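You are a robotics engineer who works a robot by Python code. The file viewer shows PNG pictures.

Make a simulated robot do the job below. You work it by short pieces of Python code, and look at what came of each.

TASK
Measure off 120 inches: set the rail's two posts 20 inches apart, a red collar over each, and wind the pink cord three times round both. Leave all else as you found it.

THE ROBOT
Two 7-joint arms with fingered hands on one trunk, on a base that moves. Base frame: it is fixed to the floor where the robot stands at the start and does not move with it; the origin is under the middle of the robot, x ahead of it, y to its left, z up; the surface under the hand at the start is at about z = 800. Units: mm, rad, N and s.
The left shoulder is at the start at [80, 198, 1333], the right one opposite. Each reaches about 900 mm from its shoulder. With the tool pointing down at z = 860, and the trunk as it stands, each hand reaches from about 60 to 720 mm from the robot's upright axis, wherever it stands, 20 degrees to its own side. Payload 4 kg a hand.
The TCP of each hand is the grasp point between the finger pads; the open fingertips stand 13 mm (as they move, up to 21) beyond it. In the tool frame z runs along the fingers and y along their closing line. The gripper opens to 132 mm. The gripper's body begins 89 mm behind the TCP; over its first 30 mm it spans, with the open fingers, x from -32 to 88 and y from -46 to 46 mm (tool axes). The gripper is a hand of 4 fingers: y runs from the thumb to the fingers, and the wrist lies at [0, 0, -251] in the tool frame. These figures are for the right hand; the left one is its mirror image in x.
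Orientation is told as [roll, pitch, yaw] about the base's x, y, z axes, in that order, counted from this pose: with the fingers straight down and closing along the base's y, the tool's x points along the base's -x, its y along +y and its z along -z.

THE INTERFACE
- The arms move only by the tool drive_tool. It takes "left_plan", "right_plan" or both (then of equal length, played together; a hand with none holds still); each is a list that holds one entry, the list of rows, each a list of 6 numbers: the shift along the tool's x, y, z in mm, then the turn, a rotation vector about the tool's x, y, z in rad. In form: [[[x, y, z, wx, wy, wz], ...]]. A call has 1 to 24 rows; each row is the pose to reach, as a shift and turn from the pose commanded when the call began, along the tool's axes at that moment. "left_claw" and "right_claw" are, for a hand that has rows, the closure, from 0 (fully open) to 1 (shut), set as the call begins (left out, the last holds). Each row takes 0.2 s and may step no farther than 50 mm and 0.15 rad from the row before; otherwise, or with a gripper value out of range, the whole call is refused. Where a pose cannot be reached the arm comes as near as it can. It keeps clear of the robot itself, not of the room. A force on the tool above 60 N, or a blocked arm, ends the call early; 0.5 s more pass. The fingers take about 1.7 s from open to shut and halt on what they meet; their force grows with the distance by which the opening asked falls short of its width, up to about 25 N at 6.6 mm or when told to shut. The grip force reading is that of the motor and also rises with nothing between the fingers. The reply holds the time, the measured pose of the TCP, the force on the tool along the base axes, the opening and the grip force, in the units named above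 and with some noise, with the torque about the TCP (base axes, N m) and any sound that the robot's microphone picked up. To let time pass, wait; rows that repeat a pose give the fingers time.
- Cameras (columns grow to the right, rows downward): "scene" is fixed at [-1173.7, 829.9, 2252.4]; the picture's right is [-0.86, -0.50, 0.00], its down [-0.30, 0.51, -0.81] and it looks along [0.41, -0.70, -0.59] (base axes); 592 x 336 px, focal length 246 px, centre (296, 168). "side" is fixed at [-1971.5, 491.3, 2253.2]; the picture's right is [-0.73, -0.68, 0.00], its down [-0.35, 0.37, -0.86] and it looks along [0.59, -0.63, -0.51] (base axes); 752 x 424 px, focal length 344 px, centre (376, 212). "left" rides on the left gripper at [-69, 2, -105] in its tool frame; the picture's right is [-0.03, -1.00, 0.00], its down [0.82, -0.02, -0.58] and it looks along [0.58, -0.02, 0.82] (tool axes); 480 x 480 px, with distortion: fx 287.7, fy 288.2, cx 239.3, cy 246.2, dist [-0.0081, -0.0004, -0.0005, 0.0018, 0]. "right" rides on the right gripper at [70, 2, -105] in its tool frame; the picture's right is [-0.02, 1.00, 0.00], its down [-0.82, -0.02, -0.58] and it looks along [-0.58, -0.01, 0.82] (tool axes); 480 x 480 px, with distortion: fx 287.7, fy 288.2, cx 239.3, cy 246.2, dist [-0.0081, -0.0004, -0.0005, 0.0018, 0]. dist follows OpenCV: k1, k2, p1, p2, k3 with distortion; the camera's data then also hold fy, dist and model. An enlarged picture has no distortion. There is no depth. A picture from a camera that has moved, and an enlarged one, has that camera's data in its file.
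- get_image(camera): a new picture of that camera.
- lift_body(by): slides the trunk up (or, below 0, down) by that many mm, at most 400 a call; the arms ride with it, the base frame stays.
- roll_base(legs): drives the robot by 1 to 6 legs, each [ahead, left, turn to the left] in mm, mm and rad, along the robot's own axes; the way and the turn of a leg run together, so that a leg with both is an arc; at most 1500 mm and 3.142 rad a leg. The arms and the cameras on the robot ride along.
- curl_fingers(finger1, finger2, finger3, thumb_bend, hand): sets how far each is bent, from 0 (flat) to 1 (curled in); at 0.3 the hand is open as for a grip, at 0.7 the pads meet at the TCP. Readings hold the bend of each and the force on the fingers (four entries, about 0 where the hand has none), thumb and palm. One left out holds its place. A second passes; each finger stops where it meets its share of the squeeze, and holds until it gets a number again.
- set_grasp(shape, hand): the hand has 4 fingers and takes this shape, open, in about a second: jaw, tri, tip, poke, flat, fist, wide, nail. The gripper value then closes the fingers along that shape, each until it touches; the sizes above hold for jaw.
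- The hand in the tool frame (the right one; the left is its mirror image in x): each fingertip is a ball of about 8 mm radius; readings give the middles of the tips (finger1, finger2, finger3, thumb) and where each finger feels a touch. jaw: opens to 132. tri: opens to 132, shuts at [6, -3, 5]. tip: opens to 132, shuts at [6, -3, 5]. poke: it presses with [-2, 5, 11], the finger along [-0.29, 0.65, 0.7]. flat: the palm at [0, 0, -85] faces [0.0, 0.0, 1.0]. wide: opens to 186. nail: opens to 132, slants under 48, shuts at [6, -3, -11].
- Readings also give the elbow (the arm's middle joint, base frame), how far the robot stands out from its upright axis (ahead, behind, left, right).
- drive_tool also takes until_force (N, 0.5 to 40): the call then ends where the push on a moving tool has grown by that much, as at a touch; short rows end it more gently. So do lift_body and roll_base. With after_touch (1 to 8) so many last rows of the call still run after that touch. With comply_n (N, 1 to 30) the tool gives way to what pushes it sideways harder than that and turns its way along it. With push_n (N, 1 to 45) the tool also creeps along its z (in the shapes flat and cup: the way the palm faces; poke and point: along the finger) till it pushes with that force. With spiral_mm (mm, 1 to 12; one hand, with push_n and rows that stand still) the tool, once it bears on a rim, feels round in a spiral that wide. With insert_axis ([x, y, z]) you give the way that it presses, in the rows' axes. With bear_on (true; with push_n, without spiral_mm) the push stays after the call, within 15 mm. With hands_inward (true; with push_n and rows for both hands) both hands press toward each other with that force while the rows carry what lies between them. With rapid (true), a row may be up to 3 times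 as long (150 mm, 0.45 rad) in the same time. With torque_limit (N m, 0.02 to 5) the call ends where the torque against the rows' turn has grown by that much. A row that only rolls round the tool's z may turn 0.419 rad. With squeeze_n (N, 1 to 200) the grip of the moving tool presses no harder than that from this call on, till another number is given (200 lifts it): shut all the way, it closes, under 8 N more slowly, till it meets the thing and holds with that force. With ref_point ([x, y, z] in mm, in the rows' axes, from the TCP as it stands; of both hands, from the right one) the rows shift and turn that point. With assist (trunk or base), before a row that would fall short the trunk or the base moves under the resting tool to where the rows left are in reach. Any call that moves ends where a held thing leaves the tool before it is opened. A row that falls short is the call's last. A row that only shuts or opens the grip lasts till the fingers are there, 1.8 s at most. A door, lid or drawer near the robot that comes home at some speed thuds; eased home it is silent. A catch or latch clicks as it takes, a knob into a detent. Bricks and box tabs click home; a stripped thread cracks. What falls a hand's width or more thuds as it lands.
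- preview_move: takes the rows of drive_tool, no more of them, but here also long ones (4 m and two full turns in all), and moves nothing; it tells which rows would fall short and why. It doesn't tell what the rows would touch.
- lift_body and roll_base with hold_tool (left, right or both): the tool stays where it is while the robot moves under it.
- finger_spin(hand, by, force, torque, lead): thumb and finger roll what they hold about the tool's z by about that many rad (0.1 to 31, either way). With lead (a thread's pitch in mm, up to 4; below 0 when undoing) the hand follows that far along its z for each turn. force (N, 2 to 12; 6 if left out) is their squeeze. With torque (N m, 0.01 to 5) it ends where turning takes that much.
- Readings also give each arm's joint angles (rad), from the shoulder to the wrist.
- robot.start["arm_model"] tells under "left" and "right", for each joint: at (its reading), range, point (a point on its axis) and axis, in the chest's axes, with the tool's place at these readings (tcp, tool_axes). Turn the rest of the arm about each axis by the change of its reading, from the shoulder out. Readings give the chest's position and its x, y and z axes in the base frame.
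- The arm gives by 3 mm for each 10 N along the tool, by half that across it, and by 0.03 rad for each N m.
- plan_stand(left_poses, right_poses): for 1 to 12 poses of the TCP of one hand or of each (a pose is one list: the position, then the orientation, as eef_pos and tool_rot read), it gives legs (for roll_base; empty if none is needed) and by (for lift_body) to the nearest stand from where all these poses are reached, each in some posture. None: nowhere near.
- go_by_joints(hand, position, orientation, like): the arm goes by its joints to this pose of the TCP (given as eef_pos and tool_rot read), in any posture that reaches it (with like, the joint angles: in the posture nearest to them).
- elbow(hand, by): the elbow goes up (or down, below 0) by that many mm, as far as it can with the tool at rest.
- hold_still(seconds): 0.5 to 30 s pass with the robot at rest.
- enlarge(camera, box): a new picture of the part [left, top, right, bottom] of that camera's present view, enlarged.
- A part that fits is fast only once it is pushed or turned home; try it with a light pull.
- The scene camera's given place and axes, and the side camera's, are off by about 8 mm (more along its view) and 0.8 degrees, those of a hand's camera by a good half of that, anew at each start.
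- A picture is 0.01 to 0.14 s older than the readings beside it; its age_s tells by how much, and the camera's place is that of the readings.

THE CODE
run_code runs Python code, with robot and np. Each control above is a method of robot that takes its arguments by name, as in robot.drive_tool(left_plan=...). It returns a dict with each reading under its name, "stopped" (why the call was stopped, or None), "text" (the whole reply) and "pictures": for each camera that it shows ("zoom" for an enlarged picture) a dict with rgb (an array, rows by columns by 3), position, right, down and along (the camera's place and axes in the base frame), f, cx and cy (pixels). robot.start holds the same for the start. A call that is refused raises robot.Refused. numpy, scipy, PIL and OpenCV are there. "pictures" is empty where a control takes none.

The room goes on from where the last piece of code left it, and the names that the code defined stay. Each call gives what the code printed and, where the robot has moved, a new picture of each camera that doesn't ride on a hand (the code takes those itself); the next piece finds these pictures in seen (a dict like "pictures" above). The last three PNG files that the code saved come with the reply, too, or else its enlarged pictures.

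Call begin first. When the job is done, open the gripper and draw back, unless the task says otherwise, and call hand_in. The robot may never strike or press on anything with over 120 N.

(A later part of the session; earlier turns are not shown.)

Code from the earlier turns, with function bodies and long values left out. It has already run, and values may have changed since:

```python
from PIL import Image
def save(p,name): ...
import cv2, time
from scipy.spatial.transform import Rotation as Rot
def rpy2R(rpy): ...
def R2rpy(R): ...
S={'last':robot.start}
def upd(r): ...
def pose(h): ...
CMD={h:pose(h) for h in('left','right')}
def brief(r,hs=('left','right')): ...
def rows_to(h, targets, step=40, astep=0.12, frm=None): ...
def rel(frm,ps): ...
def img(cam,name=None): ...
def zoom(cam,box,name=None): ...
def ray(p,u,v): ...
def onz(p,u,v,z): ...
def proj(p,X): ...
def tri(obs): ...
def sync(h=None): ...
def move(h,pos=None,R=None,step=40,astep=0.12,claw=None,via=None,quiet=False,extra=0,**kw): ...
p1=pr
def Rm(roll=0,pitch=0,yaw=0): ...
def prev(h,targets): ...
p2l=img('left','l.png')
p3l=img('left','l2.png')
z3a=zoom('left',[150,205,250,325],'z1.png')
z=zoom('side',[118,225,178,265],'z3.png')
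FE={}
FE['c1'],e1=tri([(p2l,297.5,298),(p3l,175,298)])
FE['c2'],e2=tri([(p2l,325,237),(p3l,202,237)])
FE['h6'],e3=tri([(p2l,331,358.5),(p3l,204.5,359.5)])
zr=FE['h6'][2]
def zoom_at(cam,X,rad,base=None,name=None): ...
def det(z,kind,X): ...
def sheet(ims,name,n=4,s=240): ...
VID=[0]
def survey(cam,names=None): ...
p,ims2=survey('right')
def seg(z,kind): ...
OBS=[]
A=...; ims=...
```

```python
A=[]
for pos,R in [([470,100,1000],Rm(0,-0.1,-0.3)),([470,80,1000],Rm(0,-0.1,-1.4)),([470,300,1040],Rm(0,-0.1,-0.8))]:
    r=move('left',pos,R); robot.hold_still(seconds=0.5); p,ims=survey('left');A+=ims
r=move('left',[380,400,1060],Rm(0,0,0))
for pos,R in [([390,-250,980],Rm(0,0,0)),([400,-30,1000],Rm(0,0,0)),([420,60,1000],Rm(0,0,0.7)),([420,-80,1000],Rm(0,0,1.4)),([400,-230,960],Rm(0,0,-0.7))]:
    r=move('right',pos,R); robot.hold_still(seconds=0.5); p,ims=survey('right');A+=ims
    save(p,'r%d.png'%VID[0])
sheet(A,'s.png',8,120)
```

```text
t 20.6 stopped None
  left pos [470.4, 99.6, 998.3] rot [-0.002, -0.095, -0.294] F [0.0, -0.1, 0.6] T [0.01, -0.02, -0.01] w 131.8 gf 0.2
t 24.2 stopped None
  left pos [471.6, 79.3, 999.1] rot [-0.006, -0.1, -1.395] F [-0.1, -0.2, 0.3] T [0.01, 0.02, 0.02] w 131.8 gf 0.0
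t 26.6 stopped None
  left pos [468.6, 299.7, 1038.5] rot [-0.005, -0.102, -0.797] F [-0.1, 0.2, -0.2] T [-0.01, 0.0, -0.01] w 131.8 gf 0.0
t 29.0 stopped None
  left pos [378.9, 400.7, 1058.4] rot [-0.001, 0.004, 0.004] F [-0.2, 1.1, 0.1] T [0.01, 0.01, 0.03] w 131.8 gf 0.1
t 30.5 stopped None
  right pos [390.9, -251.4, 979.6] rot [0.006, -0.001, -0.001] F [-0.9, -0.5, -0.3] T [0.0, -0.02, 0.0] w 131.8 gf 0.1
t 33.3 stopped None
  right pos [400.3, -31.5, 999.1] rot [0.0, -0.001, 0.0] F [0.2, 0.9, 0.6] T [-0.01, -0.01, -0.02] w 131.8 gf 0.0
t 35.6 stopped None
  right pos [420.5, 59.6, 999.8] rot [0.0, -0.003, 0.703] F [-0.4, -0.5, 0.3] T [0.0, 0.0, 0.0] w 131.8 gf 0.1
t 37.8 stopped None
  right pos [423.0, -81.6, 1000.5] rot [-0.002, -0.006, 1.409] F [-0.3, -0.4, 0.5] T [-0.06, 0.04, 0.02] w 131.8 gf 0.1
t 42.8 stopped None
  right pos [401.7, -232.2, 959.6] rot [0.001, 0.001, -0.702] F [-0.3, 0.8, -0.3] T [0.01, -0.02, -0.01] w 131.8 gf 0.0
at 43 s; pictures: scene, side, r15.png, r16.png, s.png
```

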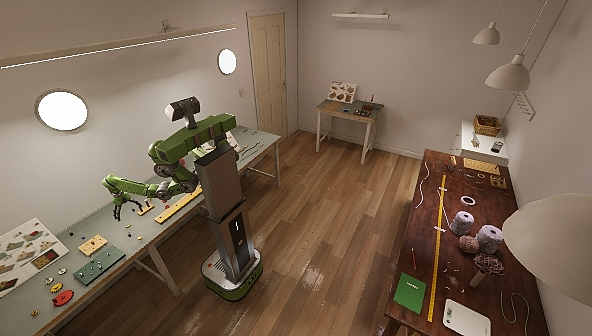

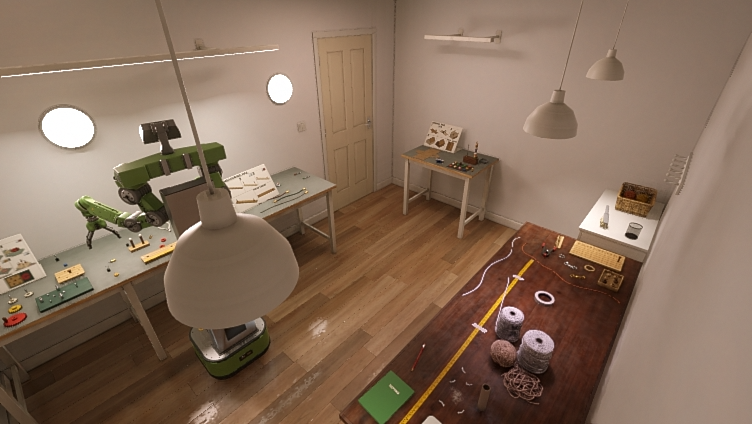

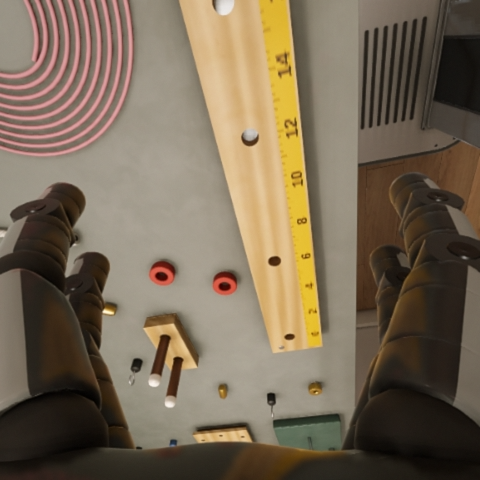

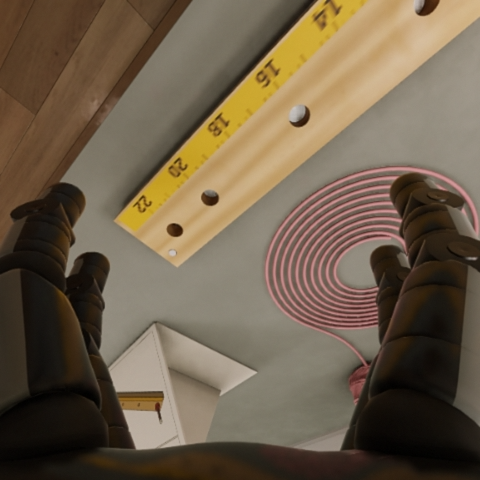

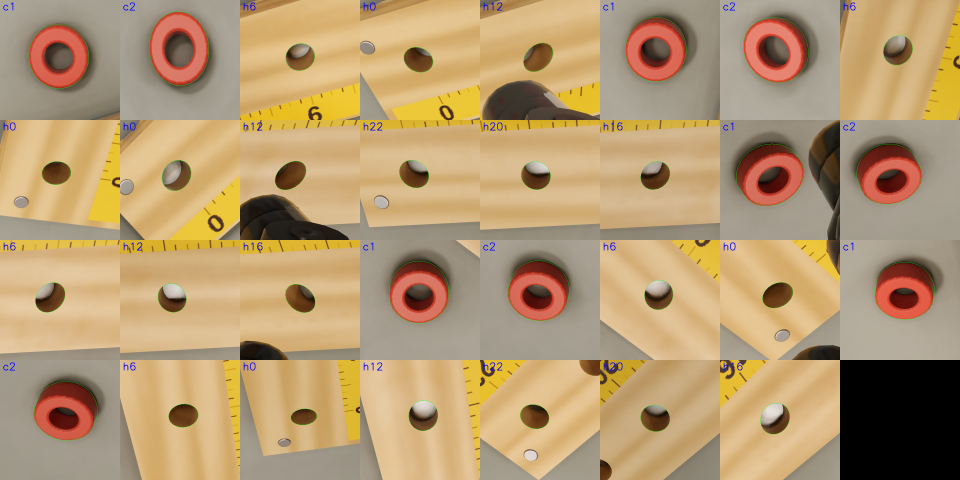

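```python
from scipy.optimize import least_squares
CAL={'left':np.zeros(6),'right':np.zeros(6)}
def corr(p,c):
    Rc=np.stack([p['right'],p['down'],p['along']],1).astype(float)
    U,_,Vt=np.linalg.svd(Rc);Rc=U@Vt
    q=dict(p); q['position']=np.array(p['position'])+Rc@c[:3]
    Rn=Rc@Rot.from_rotvec(c[3:]).as_matrix()
    q['right'],q['down'],q['along']=Rn[:,0],Rn[:,1],Rn[:,2]
    return q
def bundle(OBS):
    ks=sorted({o['k'] for o in OBS}); vs=sorted({o['vid'] for o in OBS})
    x0=np.r_[np.zeros(12),np.concatenate([FE[k] for k in ks]),np.zeros(6*len(vs))]
    def f(x):
        out=[];c={'left':x[:6],'right':x[6:12]}
        V=x[12+3*len(ks):].reshape(-1,6)
        for o in OBS:
            X=x[12+3*ks.index(o['k']):][:3]
            q=corr(o['z'],c[o['cam']]+V[vs.index(o['vid'])])
            d=(X-q['position'])@q['along']
            out+=list((proj(q,X)-o['uv'])*d/q['f']/(0.15 if o['k'][0]=='h' else 0.25))
        for cc in c.values(): out+=list(cc[:3]/4)+list(cc[3:]/0.008)
        out+=list((V[:,:3]/0.4).ravel())+list((V[:,3:]/0.0015).ravel())
        return np.array(out)
    s=least_squares(f,x0,x_scale=np.r_[np.tile([1,1,1,.003,.003,.003],2),np.ones(3*len(ks)),np.tile([1,1,1,.003,.003,.003],len(vs))])
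    x=s.x; cov=np.linalg.inv(s.jac.T@s.jac); sd=np.sqrt(np.diag(cov))
    print('rms',np.sqrt(np.mean(s.fun[:2*len(OBS)]**2)),'views',np.sqrt(np.mean(s.fun[2*len(OBS)+12:]**2)))
    print('L',x[:6],sd[:6]);print('R',x[6:12],sd[6:12])
    CAL['left']=x[:6];CAL['right']=x[6:12]
    for i,k in enumerate(ks): FE[k]=x[12+3*i:15+3*i]; print(k,FE[k],sd[12+3*i:15+3*i])
    return s
s=bundle(OBS)
for k in ['h6','h12','h16','h20','h22']: print(k,np.linalg.norm(FE[k]-FE['h0'])/25.4)
for k in ['h0','h20','c1','c2']:
    print(k,[round(min(o['ax'])*((FE[k]-o['z']['position'])@o['z']['along'])/o['z']['f'],1) for o in OBS if o['k']==k])
```

```text
rms 0.4352857121586311 views 0.5681625428992675
L [ 0.021  0.443  2.347 -0.002  0.009  0.008] [0.616 0.727 1.012 0.002 0.002 0.001]
R [ 1.6   -0.693 -2.532 -0.001 -0.006  0.003] [0.537 0.905 0.951 0.002 0.002 0.002]
c1 [481.424 117.39  808.112] [0.325 0.33  1.223]
c2 [561.69   82.904 807.995] [0.372 0.362 1.231]
h0 [403.862 227.893 826.705] [0.379 0.395 1.214]
h12 [411.775 -75.875 826.66 ] [0.326 0.326 1.218]
h16 [ 414.605 -177.58   826.095] [0.432 0.386 1.295]
h20 [ 417.687 -279.993  824.891] [0.616 0.594 1.623]
h22 [ 419.13  -331.479  824.409] [0.731 0.866 1.857]
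h6 [407.886  76.214 826.602] [0.288 0.29  1.2  ]
h6 5.973702088401871
h12 11.963420301871606
h16 15.969123445228641
h20 20.003029722820628
h22 22.030890491810716
h0 [np.float64(15.5), np.float64(13.6), np.float64(14.5), np.float64(15.8), np.float64(13.8), np.float64(13.2), np.float64(15.5), np.float64(13.1), np.float64(10.3)]
h20 [np.float64(14.3), np.float64(15.8), np.float64(15.0)]
c1 [np.float64(34.8), np.float64(34.7), np.float64(35.9), np.float64(34.8), np.float64(36.0), np.float64(34.8), np.float64(34.8), np.float64(34.8), np.float64(34.4), np.float64(33.6)]
c2 [np.float64(34.5), np.float64(34.5), np.float64(34.8), np.float64(35.7), np.float64(34.7), np.float64(35.4), np.float64(34.8), np.float64(36.2), np.float64(34.0), np.float64(34.8), np.float64(33.6)]
at 43 s; pictures: none, as the robot has not moved
```

```python
def cimg(cam,name=None): return corr(img(cam,name),CAL[cam])
def czoom_at(cam,X,rad,name=None):
    z=zoom_at(cam,X,rad,cimg(cam),name); return None if z is None else corr(z,CAL[cam])
r=move('right',[380,-330,1020],Rm(0,0,0))
r=upd(robot.lift_body(by=-60)); sync(); brief(r)
r=move('left',[600,232,990],Rm(0,-0.45,0)); robot.hold_still(seconds=0.5)
pa=cimg('left','l.png'); za=czoom_at('left',[596,232,880],55,'z1.png')
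r=move('left',[655,232,940],Rm(0,0.0,0)); robot.hold_still(seconds=0.5)
pb=cimg('left'); zb=czoom_at('left',[596,232,865],60,'z2.png')
```

```text
STOP stopped in row 2 (right hand): the arm was blocked (arm near the robot's body); the commanded pose is now the measured one
t 44.3 stopped stopped in row 2 (right hand): the arm was blocked (arm near the robot's body); the commanded pose is now the measured one
  right pos [401.3, -231.9, 959.2] rot [0.001, 0.0, -0.702] F [0.0, -0.4, -0.4] T [-0.01, 0.01, -0.01] w 131.8 gf 0.0
t 45.5 stopped None
  left pos [379.4, 401.2, 997.1] rot [0.0, 0.004, 0.002] F [0.2, -0.8, 0.5] T [-0.02, -0.04, 0.0] w 131.8 gf 0.0
  right pos [399.7, -231.8, 900.6] rot [0.0, -0.001, -0.699] F [1.0, 0.3, 0.0] T [0.0, 0.0, 0.01] w 131.8 gf 0.0
t 47.5 stopped None
  left pos [599.0, 230.2, 991.6] rot [0.002, -0.448, 0.002] F [-0.3, -0.6, 0.2] T [0.01, 0.01, -0.02] w 131.8 gf 0.1
t 49.2 stopped None
  left pos [655.4, 229.7, 941.4] rot [0.004, 0.002, 0.001] F [0.0, 0.5, 0.1] T [0.01, 0.01, 0.01] w 131.8 gf 0.0
at 50 s; pictures: scene, side, l.png, z1.png, z2.png
```

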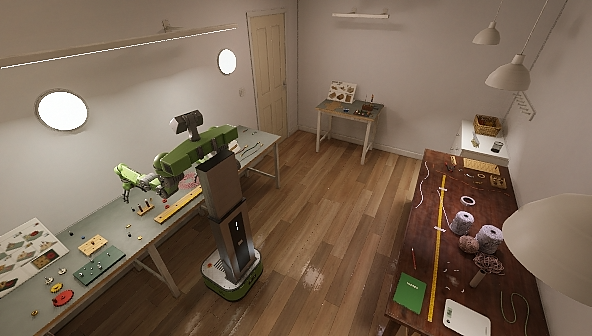

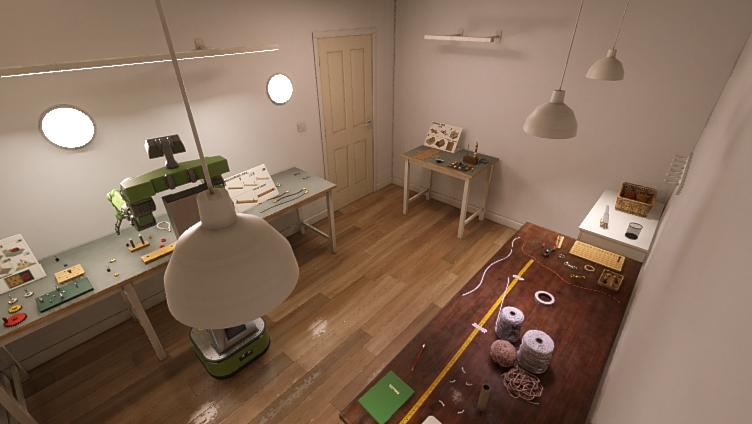

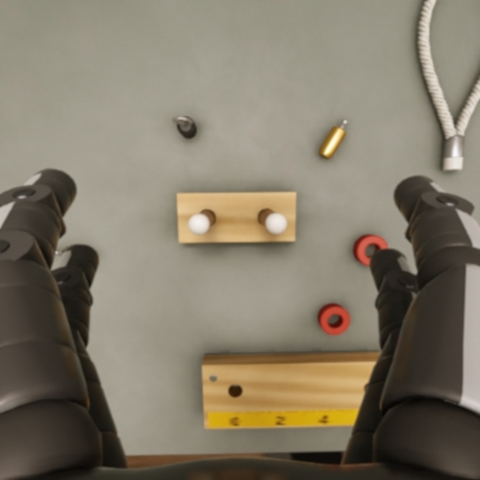

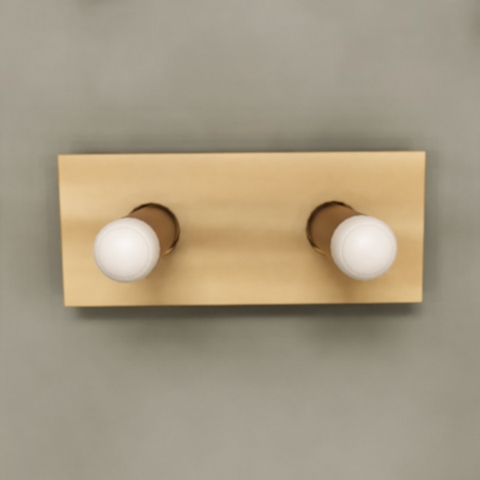

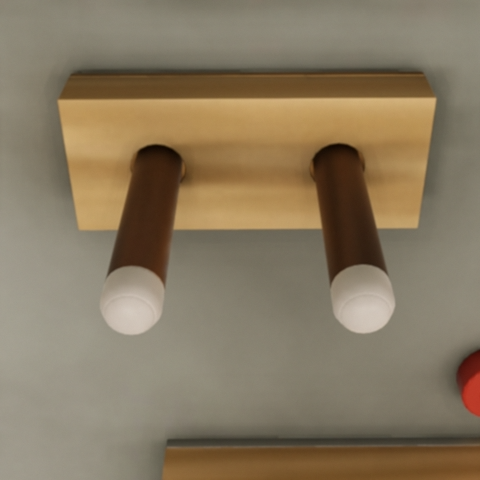

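```python
r=upd(robot.hold_still(seconds=0.5)); print(r['text'])
for nm,(a,b) in dict(capA=((126.5,250),(132,302)),capB=((364,247),(363,300)),holeA=((152,229),(158,167)),holeB=((334,228),(338,166)),corn1=((59,155),(59,99)),corn2=((425,151),(436,97)),corn3=((64,306),(78,230))).items():
    X,e=tri([(za,*a),(zb,*b)]); print(nm,X,e); FE['_'+nm]=X
print('cap dia',65*((FE['_capA']-za['position'])@za['along'])/za['f'])
print('hole dia',54*((FE['_holeA']-za['position'])@za['along'])/za['f'])
print('post dia',58*((FE['_capA']-[0,0,12]-zb['position'])@zb['along'])/zb['f'], 47*((FE['_holeA']-zb['position'])@zb['along'])/zb['f'])
z=zoom('scene',[110,130,260,230],'z.png')
```

```text
time: 50.2
left_eef_pos: [654.6, 230.6, 941.2]
left_tool_rot: [0.004, -0.003, 0.001]
left_force: [0.1, -0.5, -0.7]
left_mean force: [-0.2, 0.07, -0.5]
left_ft_torque: [0.03, -0.01, 0.01]
left_grip_width: 131.8
left_grasp_force: 0.2
left_shape: jaw
left_bend: [0.3, 0.3, 0.3, 0.3]
left_finger forces: [0.0, 0.0, 0.0, 0.0, 0.1, 0.0]
left_fingertips: [[-18.0, 74.6, 5.5], [18.4, 74.3, 5.2], [18.1, -74.2, 4.4], [-18.8, -73.4, 4.7]]
left_joint angles: [0.056, 0.588, 0.764, 0.337, 0.7, -2.073, 2.217]
left_elbow: [346.1, 213.2, 1194.5]
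right_eef_pos: [401.5, -231.3, 898.9]
right_tool_rot: [0.002, -0.001, -0.699]
right_force: [-0.2, 0.2, -0.5]
right_mean force: [0.04, -0.1, -0.01]
right_ft_torque: [0.0, 0.0, -0.02]
right_grip_width: 131.8
right_grasp_force: 0.0
right_shape: jaw
right_bend: [0.3, 0.3, 0.3, 0.3]
right_finger forces: [0.0, 0.0, 0.0, 0.0, 0.0, 0.1]
right_fingertips: [[17.8, 74.0, 5.5], [-18.2, 73.9, 4.7], [-17.5, -73.9, 5.1], [18.8, -73.9, 4.7]]
right_joint angles: [0.106, -0.749, 1.407, 1.194, 0.874, -2.349, -0.101]
right_elbow: [100.3, -199.3, 1099.7]
trunk travel left (down, up): [-745.0, 95.0]
robot x, y, heading: [0.4, -0.1, 0.001]
stands out: [749.0, 275.0, 314.0, 312.0]
chest position: [4.1, 0.8, 1335.3]
chest axes: [[1.0, 0.0, -0.0022], [0.0, 1.0, -0.0001], [0.0022, 0.0001, 1.0]]
stops so far: 1
capA [593.656 260.034 890.354] [0.3, 0.3]
capB [595.246 199.889 890.102] [0.5, 0.5]
holeA [593.96  260.023 819.661] [0.4, 0.4]
holeB [595.116 199.52  818.838] [0.6, 0.6]
corn1 [617.554 290.407 818.655] [0.3, 0.3]
corn2 [620.78  170.34  818.628] [0.5, 0.5]
corn3 [567.838 289.544 819.761] [0.4, 0.4]
cap dia 16.36629609148561
hole dia 17.850097527567733
post dia 15.876970849982355 15.801542270871158
at 50 s; pictures: scene, side, z.png
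```

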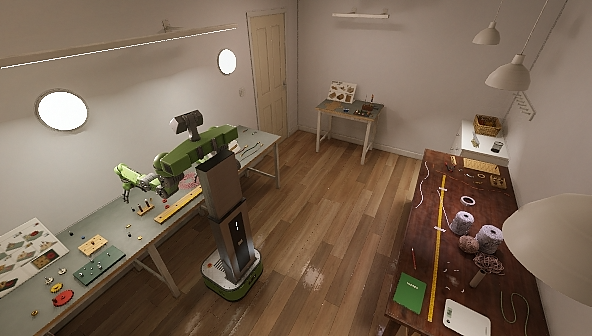

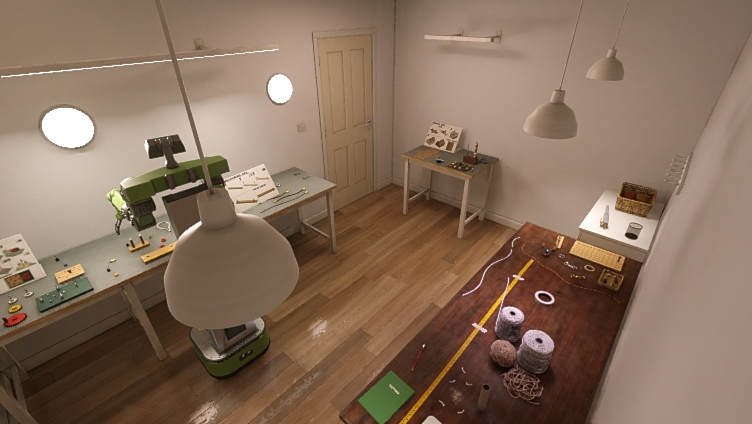

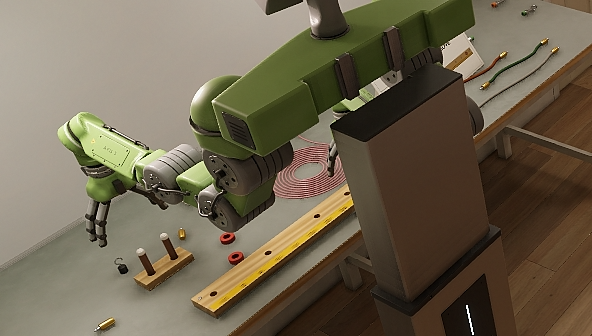

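```python
class Halt(Exception): pass
def move(h,pos=None,R=None,step=40,astep=0.12,claw=None,via=None,quiet=False,extra=0,ok=False,**kw):
    p0,Rr=CMD[h]
    tg=list(via or [])+[(p0 if pos is None else np.array(pos,float), Rr if R is None else R)]
    ps=rows_to(h,tg,step,astep); ps+= [ps[-1]]*extra
    r=None; bad=False
    while ps:
        ch,ps=ps[:24],ps[24:]
        a={h+'_plan':[rel(CMD[h],ch)]}
        if claw is not None: a[h+'_claw']=float(claw)
        r=upd(robot.drive_tool(**a,**kw))
        ex=[l for l in r['text'].split('\n') if 'out of reach' in l or 'short' in l or 'sound' in l or 'heard' in l]
        if ex: print(ex)
        if r['stopped'] or any('reach' in l or 'short' in l for l in ex):
            CMD[h]=pose(h); print('STOP',r['stopped']); bad=True; break
        CMD[h]=ch[-1]
    if not quiet or bad: brief(r,(h,))
    if bad and not ok: raise Halt(r['stopped'])
    return r
def grip(h,c,n=1,quiet=False,**kw):
    r=upd(robot.drive_tool(**{h+'_plan':[[[0]*6]*n],h+'_claw':float(c)},**kw))
    if not quiet: print(c,'w',r[h+'_grip_width'],'gf',r[h+'_grasp_force'],'tips',r[h+'_fingertips'],'ff',r[h+'_finger forces'],'F',r[h+'_force'],r['stopped'])
    return r
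r=move('left',[560,260,980],Rm(0,0,0))
for sh in ['tri','tip']:
    r=upd(robot.set_grasp(shape=sh,hand='left')); print(sh,r['left_fingertips'])
    for c in [0.5,0.7,0.85,1.0]:
        grip('left',c)
        if c==0.85: img('left',sh+'.png')
```

```text
t 51.2 stopped None
  left pos [560.5, 257.8, 981.8] rot [0.002, -0.009, 0.0] F [0.0, 0.6, -0.4] T [-0.02, 0.0, 0.01] w 131.8 gf 0.0
tri [[-18.0, 74.6, 5.5], [18.4, 74.3, 5.2], [18.1, -74.2, 4.4], [-18.8, -73.4, 4.7]]
0.5 w 66.0 gf 0.0 tips [[-17.5, 41.7, 6.4], [18.2, 41.3, 5.8], [18.4, -39.7, 6.0], [-17.8, -40.7, 5.4]] ff [0.0, 0.0, 0.0, 0.0, 0.0, 0.1] F [-0.2, 0.5, -1.1] None
0.7 w 32.7 gf 0.0 tips [[-18.0, 20.4, 3.0], [17.9, 20.1, 3.2], [18.4, -18.8, 2.8], [-18.6, -20.5, 3.7]] ff [0.1, 0.0, 0.0, 0.0, 0.0, 0.0] F [-0.4, 0.2, 0.2] None
0.85 w 20.5 gf 0.1 tips [[-18.0, 16.2, 5.0], [18.5, 17.5, 5.0], [18.4, -17.4, 5.2], [-16.9, -17.6, 5.6]] ff [0.0, 0.0, 0.0, 0.0, 0.1, 0.0] F [-0.5, -0.2, -0.7] None
1.0 w 0.3 gf 24.9 tips [[-18.5, 4.3, 4.0], [17.6, 4.9, 3.6], [18.5, -3.7, 4.0], [-17.8, -4.4, 4.4]] ff [0.1, 0.1, 0.0, 0.1, 0.0, 0.0] F [-0.1, -0.2, 0.1] None
tip [[-17.6, 66.7, 7.9], [18.2, 68.3, 8.0], [18.5, -68.4, 7.6], [-18.0, -71.0, 6.1]]
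0.5 w 65.5 gf 0.1 tips [[-17.9, 40.6, 4.5], [18.2, 41.8, 4.6], [17.9, -41.2, 4.7], [-18.2, -41.2, 4.4]] ff [0.0, 0.0, 0.0, 0.0, 0.1, 0.0] F [-0.4, -0.3, -0.3] None
0.7 w 40.3 gf 0.0 tips [[-17.2, 26.7, 4.7], [18.3, 26.8, 4.8], [17.7, -26.3, 5.1], [-18.5, -27.0, 5.2]] ff [0.1, 0.0, 0.0, 0.0, 0.0, 0.0] F [0.3, 0.5, -0.1] None
0.85 w 18.4 gf 0.1 tips [[-18.1, 17.4, 4.4], [18.0, 17.4, 5.5], [17.8, -17.6, 4.7], [-18.1, -18.0, 5.6]] ff [0.0, 0.0, 0.0, 0.1, 0.1, 0.0] F [0.7, -0.5, -1.1] None
1.0 w 0.0 gf 24.9 tips [[-19.0, 5.3, 4.9], [17.6, 5.2, 3.9], [18.5, -5.0, 4.7], [-17.6, -5.0, 4.5]] ff [0.0, 0.1, 0.0, 0.0, 0.1, 0.0] F [-0.1, 0.2, -0.9] None
at 65 s; pictures: scene, side, tri.png, tip.png
```

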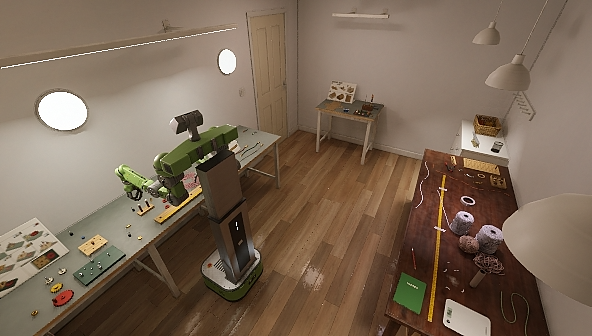

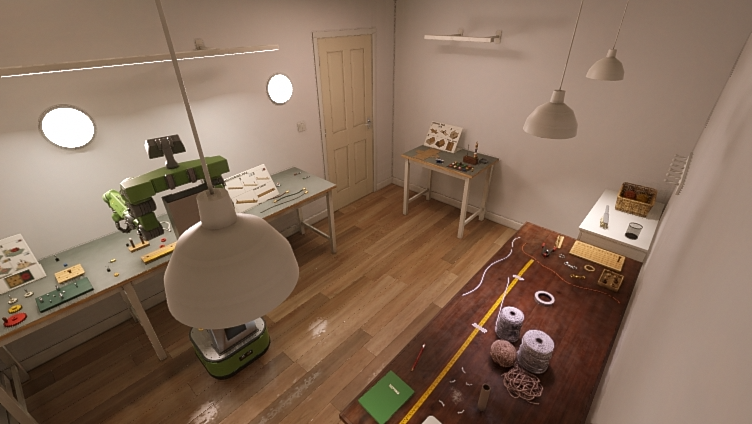

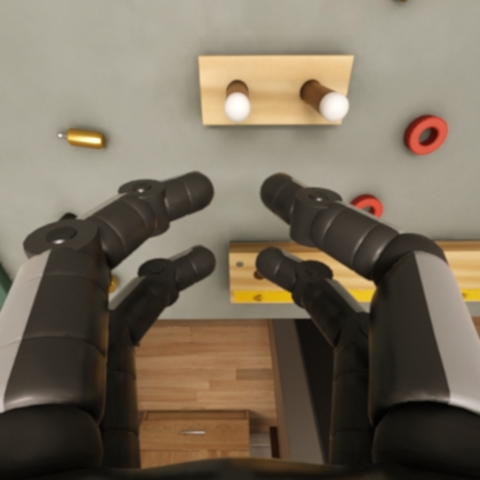

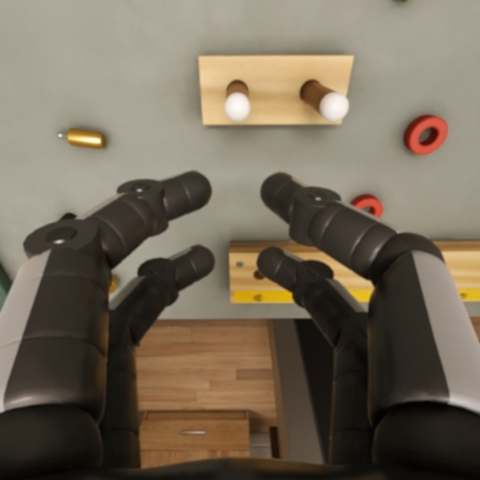

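```python
sync('right')
r=move('right',[500,-250,970],Rm(0,0,-0.5))
r=move('right',[440,-520,985],Rm(0,0,-0.5)); print(r['right_joint angles'],r['right_elbow'])
r=upd(robot.set_grasp(shape='tip',hand='left'))
RY=Rm(0,0,-np.pi/2)
PP=np.array([-18,0,5.])
def tcp_for(X,R,off): return np.array(X,float)-R@off
PA=np.array([593.8,260.0,879]);PB=np.array([595.2,199.7,879])
r=move('left',tcp_for(PA+[0,0,60],RY,PP),RY,claw=0.7)
r=move('left',tcp_for(PA+[0,0,35],RY,PP),RY,extra=2)
print(r['left_fingertips'],r['left_joint angles'])
pc=cimg('left','l.png'); zc=czoom_at('left',[594,260,880],45,'z1.png')
print(proj(zc,FE['_capA']),proj(zc,FE['_holeA']))
```

```text
t 66.0 stopped None
  right pos [499.0, -250.3, 971.2] rot [0.0, 0.001, -0.504] F [0.3, -0.3, -0.8] T [0.0, 0.04, -0.02] w 131.8 gf 0.0
t 68.3 stopped None
  right pos [438.2, -522.1, 986.8] rot [0.0, -0.002, -0.503] F [0.2, 0.1, 0.3] T [-0.02, 0.03, 0.0] w 131.8 gf 0.0
[0.738, 0.07, 1.225, 0.665, 1.033, -2.557, -0.777] [212.6, -321.6, 1156.2]
t 72.4 stopped None
  left pos [594.0, 276.5, 945.7] rot [-0.002, 0.001, -1.573] F [0.2, 0.5, -0.5] T [0.0, -0.03, 0.03] w 39.1 gf 0.0
t 73.1 stopped None
  left pos [595.5, 277.0, 920.0] rot [-0.002, 0.001, -1.569] F [0.2, -0.5, -0.3] T [0.03, 0.0, -0.02] w 39.1 gf 0.1
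[[-18.0, 27.7, 5.1], [17.5, 27.1, 5.4], [18.0, -27.6, 4.8], [-17.5, -28.4, 5.7]] [0.154, 0.281, 0.841, 0.709, 0.846, -2.311, 0.695]
[243.393 258.161] [240.929 166.935]
at 73 s; pictures: scene, side, l.png, z1.png
```

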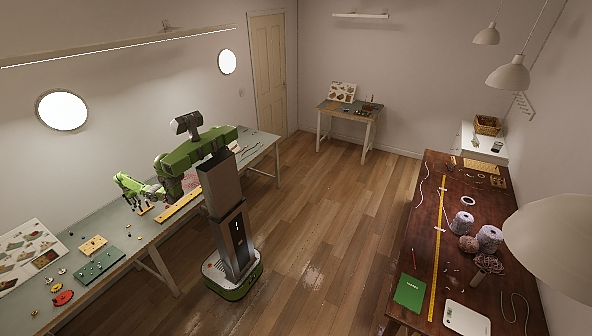

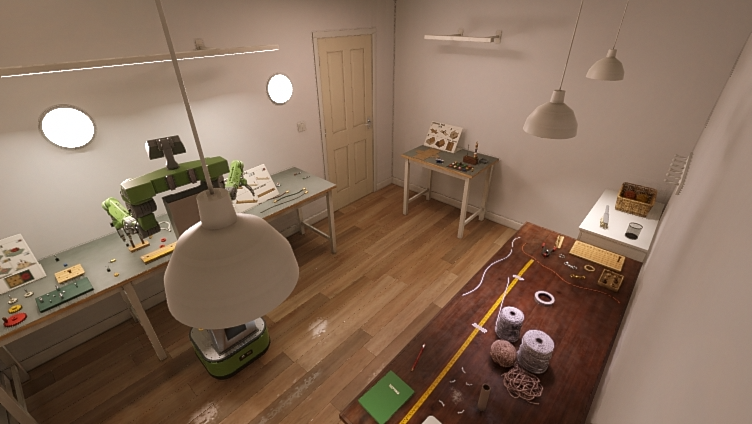

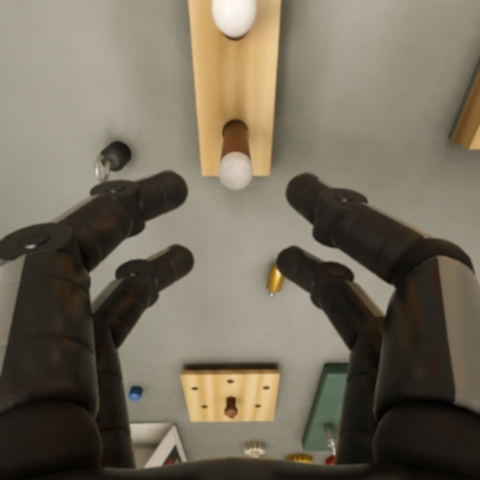

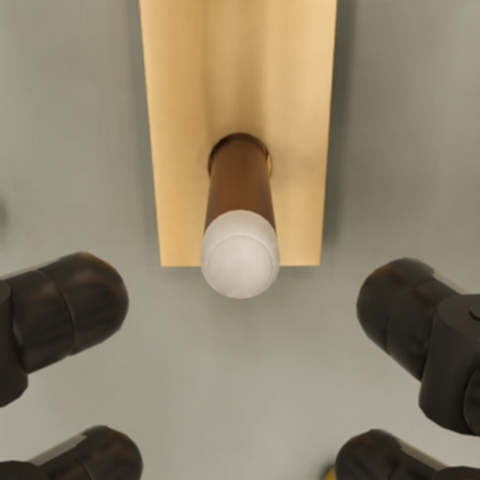

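```python
def meas(h,n=4):
    P=[];Q=[]
    for i in range(n):
        r=upd(robot.hold_still(seconds=0.5)); P.append(r[h+'_eef_pos']); Q.append(rpy2R(r[h+'_tool_rot']))
    return np.mean(P,0),Rot.from_matrix(np.array(Q)).mean().as_matrix()
def fine(h,pos,R=None,n=4,it=1,**kw):
    R=CMD[h][1] if R is None else R
    move(h,pos,R,quiet=True,**kw)
    for i in range(it):
        CMD[h]=meas(h,n); e=np.array(pos)-CMD[h][0]
        move(h,pos,R,quiet=True)
    m=meas(h,n); print('fine err',m[0]-pos,Rot.from_matrix(m[1]@R.T).as_rotvec(),'first',-e)
    return m
def tips_base(h,m=None):
    p,R=m if m is not None else pose(h)
    return np.array([p+R@np.array(t) for t in S['last'][h+'_fingertips']])
def draw(z,pts,name,rad=None):
    a=z['rgb'].copy()
    for X in pts:
        uv=proj(z,X); d=(np.array(X)-z['position'])@z['along']
        cv2.drawMarker(a,(int(round(uv[0])),int(round(uv[1]))),(0,255,0),cv2.MARKER_CROSS,8,1)
        if rad: cv2.circle(a,(int(round(uv[0])),int(round(uv[1]))),int(rad*z['f']/d),(0,255,255),1)
    Image.fromarray(a).save(name)
m=fine('left',tcp_for(PA+[0,0,20],RY,PP),RY)
m=fine('left',tcp_for(PA,RY,PP),RY,step=10)
zc=czoom_at('left',[594,265,875],42)
draw(zc,list(tips_base('left',m))+[FE['_capA']],'z1.png',8)
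```

```text
fine err [ 0.3   -0.2   -0.475] [0.003 0.    0.002] first [-0.775 -1.375  1.775]
fine err [-0.925 -1.025  0.1  ] [-0.003 -0.004  0.001] first [ 0.525  0.475 -1.625]
at 84 s; pictures: scene, side, z1.png
```

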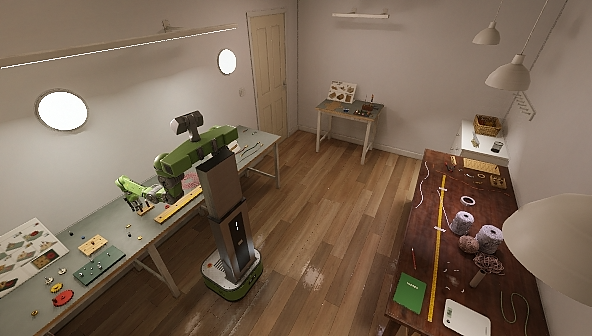

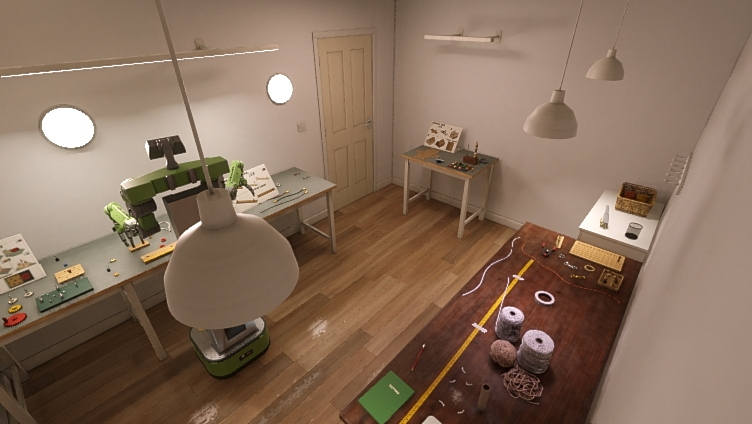

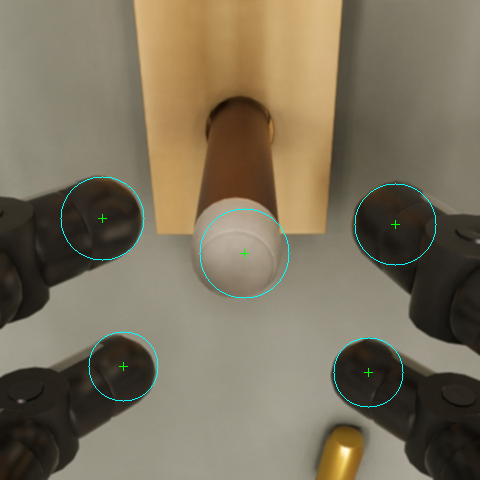

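```python
r=move('left',CMD['left'][0]+[1.5,0.7,0],quiet=True)
r=grip('left',1.0,squeeze_n=15); r=grip('left',1.0,n=3)
print(r['text'])
zc=czoom_at('left',[594,265,875],42,'z1.png')
```

```text
1.0 w 6.9 gf 2.2 tips [[-18.0, 16.8, 6.7], [17.5, 8.1, 6.2], [18.2, -8.3, 5.5], [-17.7, -13.4, 5.2]] ff [0.7, 0.0, 0.1, 0.0, 0.7, 0.0] F [0.5, -0.7, -0.5] None
1.0 w 6.5 gf 14.8 tips [[-17.7, 14.4, 4.3], [18.7, 5.0, 4.5], [17.9, -4.0, 4.0], [-17.6, -11.7, 5.2]] ff [13.3, 0.1, 0.0, 0.0, 13.0, 0.0] F [-0.6, 0.5, -0.8] None
time: 86.7
left_eef_pos: [595.4, 278.1, 885.3]
left_tool_rot: [0.002, -0.003, -1.57]
left_force: [-0.6, 0.5, -0.8]
left_mean force: [0.06, 0.03, 0.26]
left_ft_torque: [0.02, -0.01, 0.01]
left_grip_width: 6.5
left_grasp_force: 14.8
left_shape: tip
left_bend: [0.66, 0.71, 0.72, 0.67]
left_finger forces: [13.3, 0.1, 0.0, 0.0, 13.0, 0.0]
left_fingertips: [[-17.7, 14.4, 4.3], [18.7, 5.0, 4.5], [17.9, -4.0, 4.0], [-17.6, -11.7, 5.2]]
left_touch: [[-20.0, 8.5, 5.7], -, -, [-19.0, -7.2, 5.3]]
left_joint angles: [0.159, 0.291, 0.747, 0.721, 0.775, -2.189, 0.613]
left_elbow: [290.6, 231.2, 1116.9]
right_eef_pos: [438.0, -520.8, 985.5]
right_tool_rot: [0.0, -0.002, -0.503]
right_force: [-0.4, 0.8, 0.2]
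right_mean force: [0.02, -0.05, -0.06]
right_ft_torque: [-0.03, 0.02, -0.02]
right_grip_width: 131.8
right_grasp_force: 0.0
right_shape: jaw
right_bend: [0.3, 0.3, 0.3, 0.3]
right_finger forces: [0.0, 0.1, 0.0, 0.0, 0.0, 0.0]
right_fingertips: [[17.8, 74.0, 5.5], [-18.2, 73.9, 4.7], [-17.5, -73.9, 5.1], [18.8, -73.9, 4.7]]
right_joint angles: [0.738, 0.073, 1.239, 0.653, 1.044, -2.569, -0.766]
right_elbow: [215.8, -321.4, 1152.6]
left joints allow a turn about the tool's z of: [3.665, -2.443]
trunk travel left (down, up): [-740.0, 100.0]
robot x, y, heading: [0.4, -0.1, 0.001]
stands out: [653.0, 275.0, 340.0, 606.0]
chest position: [3.1, -0.2, 1330.9]
chest axes: [[1.0, 0.0, -0.0026], [0.0, 1.0, 0.0006], [0.0026, -0.0006, 1.0]]
stops so far: 1
at 87 s; pictures: scene, side, z1.png
```

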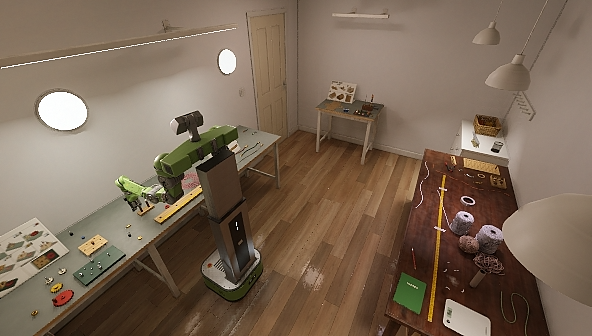

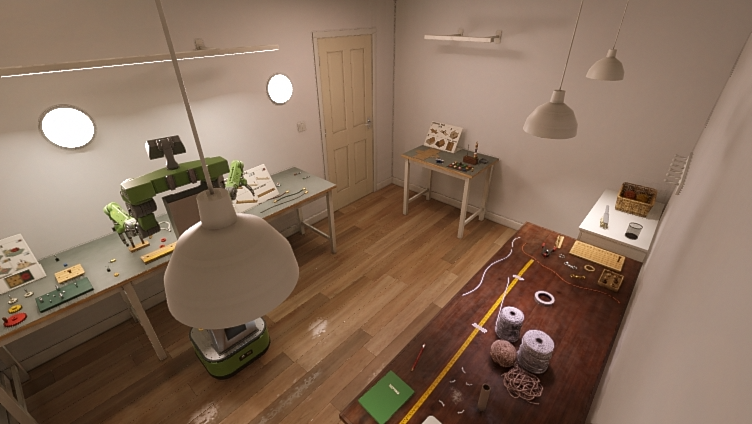

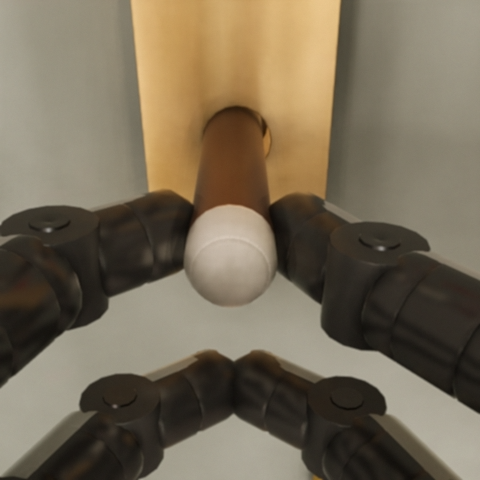

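```python
r=move('left',CMD['left'][0]+[0,0,24],step=4)
r=move('left',CMD['left'][0]+[0,0,26],step=10,extra=2)
print(r['left_fingertips'],r['left_touch'],r['left_finger forces'])
m=meas('left')
zc=czoom_at('left',m[0]+m[1]@np.array([-18,0,25]),45,'z1.png')
zs=zoom('side',[115,215,175,255],'z2.png')
zs=zoom('scene',[120,185,180,225],'z3.png')
```

```text
t 88.4 stopped None
  left pos [593.4, 277.3, 908.7] rot [0.004, -0.003, -1.57] F [-0.3, -0.4, -0.3] T [-0.01, 0.0, -0.04] w 6.5 gf 15.1
t 89.5 stopped None
  left pos [594.7, 276.9, 935.3] rot [0.004, -0.003, -1.57] F [0.0, 0.1, -0.1] T [0.02, 0.0, 0.01] w 6.5 gf 15.5
[[-17.7, 14.4, 4.3], [18.7, 5.0, 4.5], [17.9, -4.0, 4.0], [-17.2, -10.7, 4.2]] [[-19.1, 9.0, 5.0], None, None, [-18.8, -6.9, 5.1]] [13.2, 0.1, 0.0, 0.0, 13.0, 0.0]
at 92 s; pictures: scene, side, z1.png, z2.png, z3.png
```

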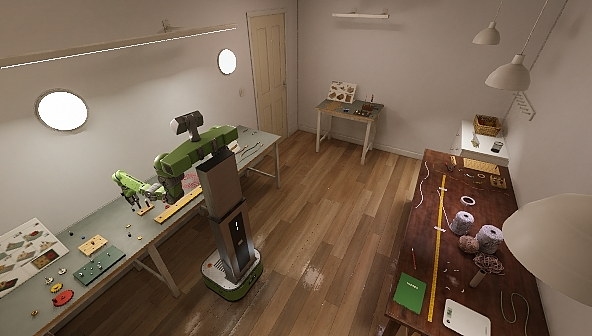

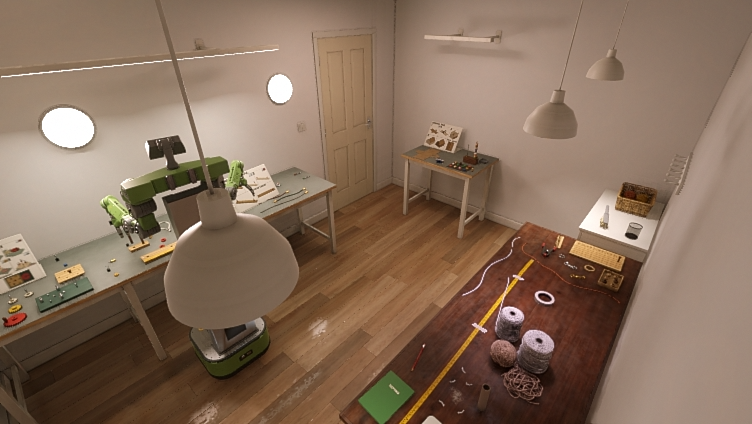

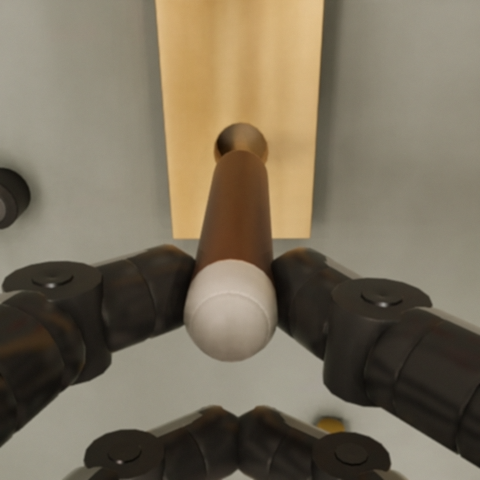

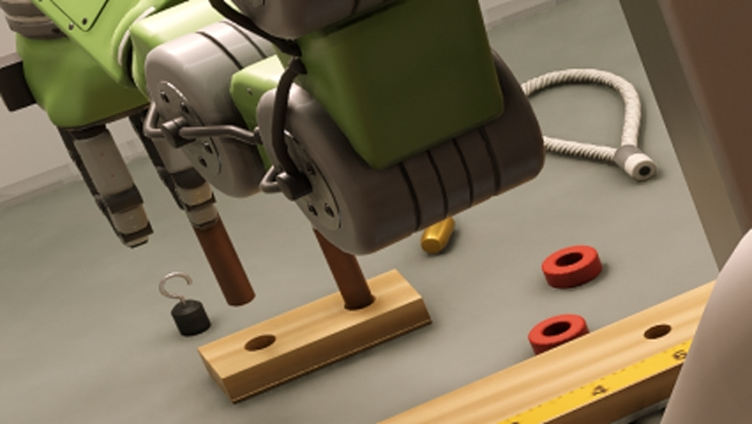

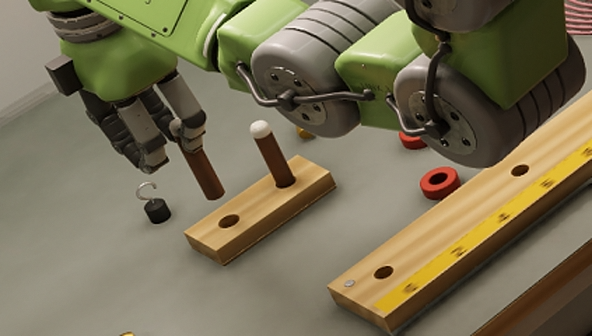

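```python
def cam_in_tool(z,m):
    q=dict(z); p,R=m
    q['position']=R.T@(z['position']-p)
    for k in('right','down','along'): q[k]=R.T@z[k]
    return q
def circ(C,r,n=60,ax=np.array([0,0,1.])):
    ax=ax/np.linalg.norm(ax); a=np.cross(ax,[1,0,0]);a/=np.linalg.norm(a);b=np.cross(ax,a)
    t=np.linspace(0,2*np.pi,n); return np.array(C)+r*(np.outer(np.cos(t),a)+np.outer(np.sin(t),b))
def drawc(z,circs,name,scale=2):
    a=cv2.resize(z['rgb'],None,fx=scale,fy=scale,interpolation=cv2.INTER_CUBIC)
    for C,r_,col in circs:
        pts=np.array([(proj(z,X)+0.5)*scale-0.5 for X in circ(C,r_)])
        cv2.polylines(a,[(pts*16).astype(np.int32)],True,col,1,cv2.LINE_AA,4)
    Image.fromarray(a).save(name)
zt=cam_in_tool(zc,m)
for zz in(78,83): print(onz(zt,241.5,175,zz))
print(onz(zt,231,310,-5))
BT=onz(zt,241.5,175,83)
H0=FE['h0'].copy()
r=move('left',tcp_for(H0+[0,0,35],RY,BT),RY,step=25)
m=fine('left',tcp_for(H0+[0,0,6],RY,BT),RY,step=10)
zc=czoom_at('left',H0+[0,0,3],16)
drawc(zc,[(H0,8.6,(0,255,0)),(m[0]+m[1]@BT,8,(0,255,255))],'z1.png')
zs=zoom('scene',[135,200,185,235],'z3.png')
```

```text
[-17.814  -0.364  78.   ]
[-16.503  -0.407  83.   ]
[-16.426   1.787  -5.   ]
STOP stopped in row 8 (left hand): the arm was blocked (arm near the robot's body); the commanded pose is now the measured one
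t 94.0 stopped stopped in row 8 (left hand): the arm was blocked (arm near the robot's body); the commanded pose is now the measured one
  left pos [434.1, 250.8, 946.2] rot [0.008, 0.0, -1.572] F [0.0, 0.0, 0.0] T [0.0, 0.02, 0.04] w 6.5 gf 15.2
Traceback (most recent call last):
  File "code19", line 21, in <module>
    r=move('left',tcp_for(H0+[0,0,35],RY,BT),RY,step=25)
  File "code14", line 19, in move
    if bad and not ok: raise Halt(r['stopped'])
                       ^^^^^^^^^^^^^^^^^^^^^^^^
Halt: stopped in row 8 (left hand): the arm was blocked (arm near the robot's body); the commanded pose is now the measured one
at 94 s; pictures: scene, side
```

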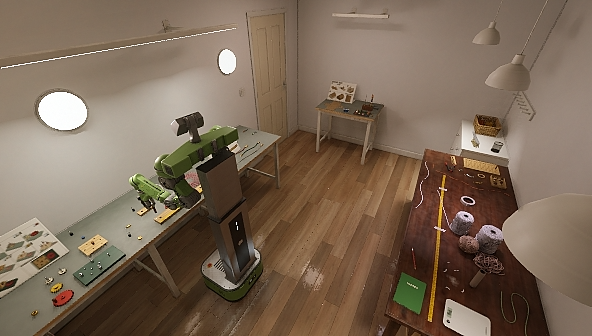

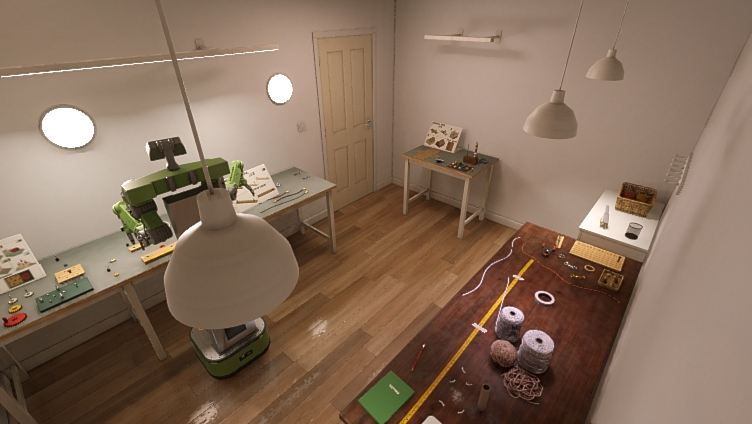

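```python
print(S['last']['left_joint angles'])
r=upd(robot.roll_base(legs=[[-65,0,0]])); print(r['text']); 
CMD['left']=meas('left');CMD['right']=meas('right',2)
def pv(h,pos,R=None,via=None):
    R=CMD[h][1] if R is None else R
    r=robot.preview_move(**{h+'_plan':[rel(CMD[h],list(via or [])+[(np.array(pos,float),R)])]})
    t=r['text'].split('\n')[0]; print('preview:',t[:400]); return 'every row' in t
pv('left',tcp_for(H0+[0,0,35],RY,BT),RY)
pv('left',tcp_for(H0+[0,0,-25],RY,BT),RY)
pv('left',tcp_for(PB,RY,PP),RY)
pv('left',tcp_for(FE['h20']+[0,0,20],RY,BT),RY)
```

```text
[0.152, -0.606, 1.499, 1.091, 1.068, -2.601, 0.916]
time: 95.6
left_eef_pos: [362.6, 250.0, 947.5]
left_tool_rot: [0.015, -0.001, -1.571]
left_force: [0.1, 0.5, 0.8]
left_ft_torque: [-0.02, 0.02, 0.04]
left_grip_width: 6.6
left_grasp_force: 6.5
left_shape: tip
left_bend: [0.65, 0.71, 0.71, 0.67]
left_finger forces: [6.1, 0.0, 0.1, 0.1, 6.0, 0.0]
left_fingertips: [[-18.1, 16.3, 5.1], [17.8, 5.8, 3.8], [17.9, -4.0, 4.0], [-17.2, -10.7, 4.2]]
left_touch: [[-20.4, 9.8, 5.2], -, -, [-20.0, -6.9, 5.2]]
left_joint angles: [0.152, -0.607, 1.499, 1.093, 1.068, -2.601, 0.915]
left_elbow: [71.7, 206.0, 1108.4]
right_eef_pos: [369.2, -519.7, 987.3]
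right_tool_rot: [0.005, -0.003, -0.503]
right_force: [-0.2, -0.9, -0.8]
right_ft_torque: [0.05, 0.02, -0.01]
right_grip_width: 131.8
right_grasp_force: 0.0
right_shape: jaw
right_bend: [0.3, 0.3, 0.3, 0.3]
right_finger forces: [0.1, 0.0, 0.0, 0.0, 0.1, 0.1]
right_fingertips: [[17.8, 74.0, 5.5], [-18.2, 73.9, 4.7], [-17.5, -73.9, 5.1], [18.8, -73.9, 4.7]]
right_joint angles: [0.737, 0.079, 1.26, 0.634, 1.058, -2.588, -0.749]
right_elbow: [151.3, -325.2, 1153.1]
trunk travel left (down, up): [-732.0, 108.0]
robot x, y, heading: [-66.1, -3.3, -0.001]
stands out: [499.0, 275.0, 310.0, 606.0]
chest position: [-67.5, -0.3, 1322.1]
chest axes: [[1.0, 0.0001, 0.0021], [-0.0001, 1.0, 0.0007], [-0.0021, -0.0007, 1.0]]
stops so far: 2
preview: every row is in reach
preview: every row is in reach
preview: every row is in reach
preview: every row is in reach
at 99 s; pictures: scene, side
```

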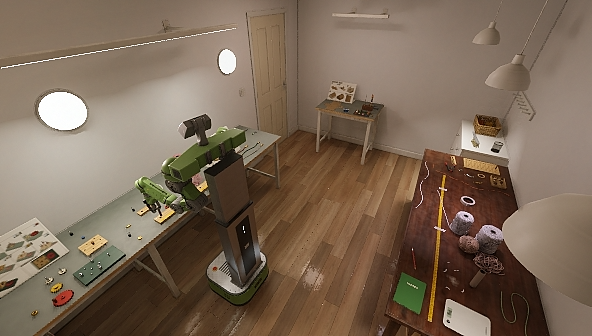

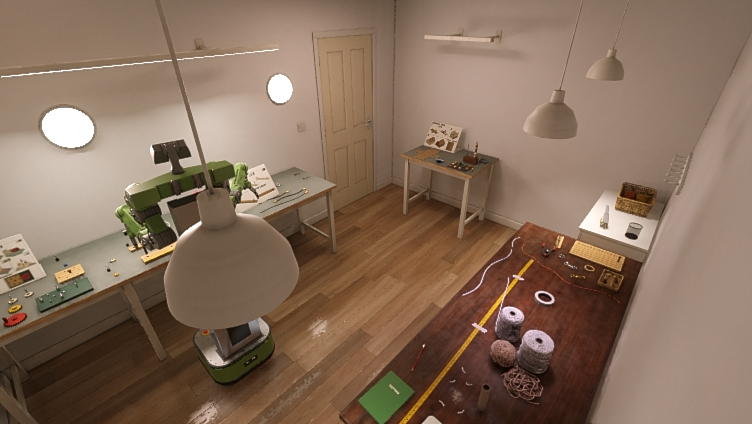

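```python
r=grip('left',1.0,n=3,squeeze_n=15)
r=move('left',tcp_for(H0+[0,0,35],RY,BT),RY,step=20)
m=fine('left',tcp_for(H0+[0,0,8],RY,BT),RY,step=10)
zc=czoom_at('left',H0+[0,0,3],16)
drawc(zc,[(H0,8.6,(0,255,0)),(m[0]+m[1]@BT,8,(0,255,255))],'z1.png')
zs=zoom('scene',[135,200,185,235],'z3.png')
print(S['last']['left_fingertips'],S['last']['left_finger forces'])
```

```text
1.0 w 6.6 gf 6.7 tips [[-18.1, 16.3, 5.1], [17.8, 5.8, 3.8], [17.9, -4.0, 4.0], [-17.2, -10.7, 4.2]] ff [6.1, 0.0, 0.0, 0.0, 6.2, 0.1] F [-0.1, -0.3, -0.1] None
t 100.9 stopped None
  left pos [405.5, 245.3, 944.7] rot [0.001, -0.006, -1.57] F [0.8, 0.8, -0.1] T [-0.01, -0.02, -0.02] w 6.7 gf 6.8
fine err [ 0.931 -0.095 -0.205] [0.005 0.004 0.003] first [-0.169  0.73   0.395]
[[-18.1, 16.3, 5.1], [17.8, 5.8, 3.8], [17.9, -4.0, 4.0], [-17.2, -10.7, 4.2]] [6.0, 0.0, 0.0, 0.0, 6.2, 0.0]
at 107 s; pictures: scene, side, z1.png, z3.png
```

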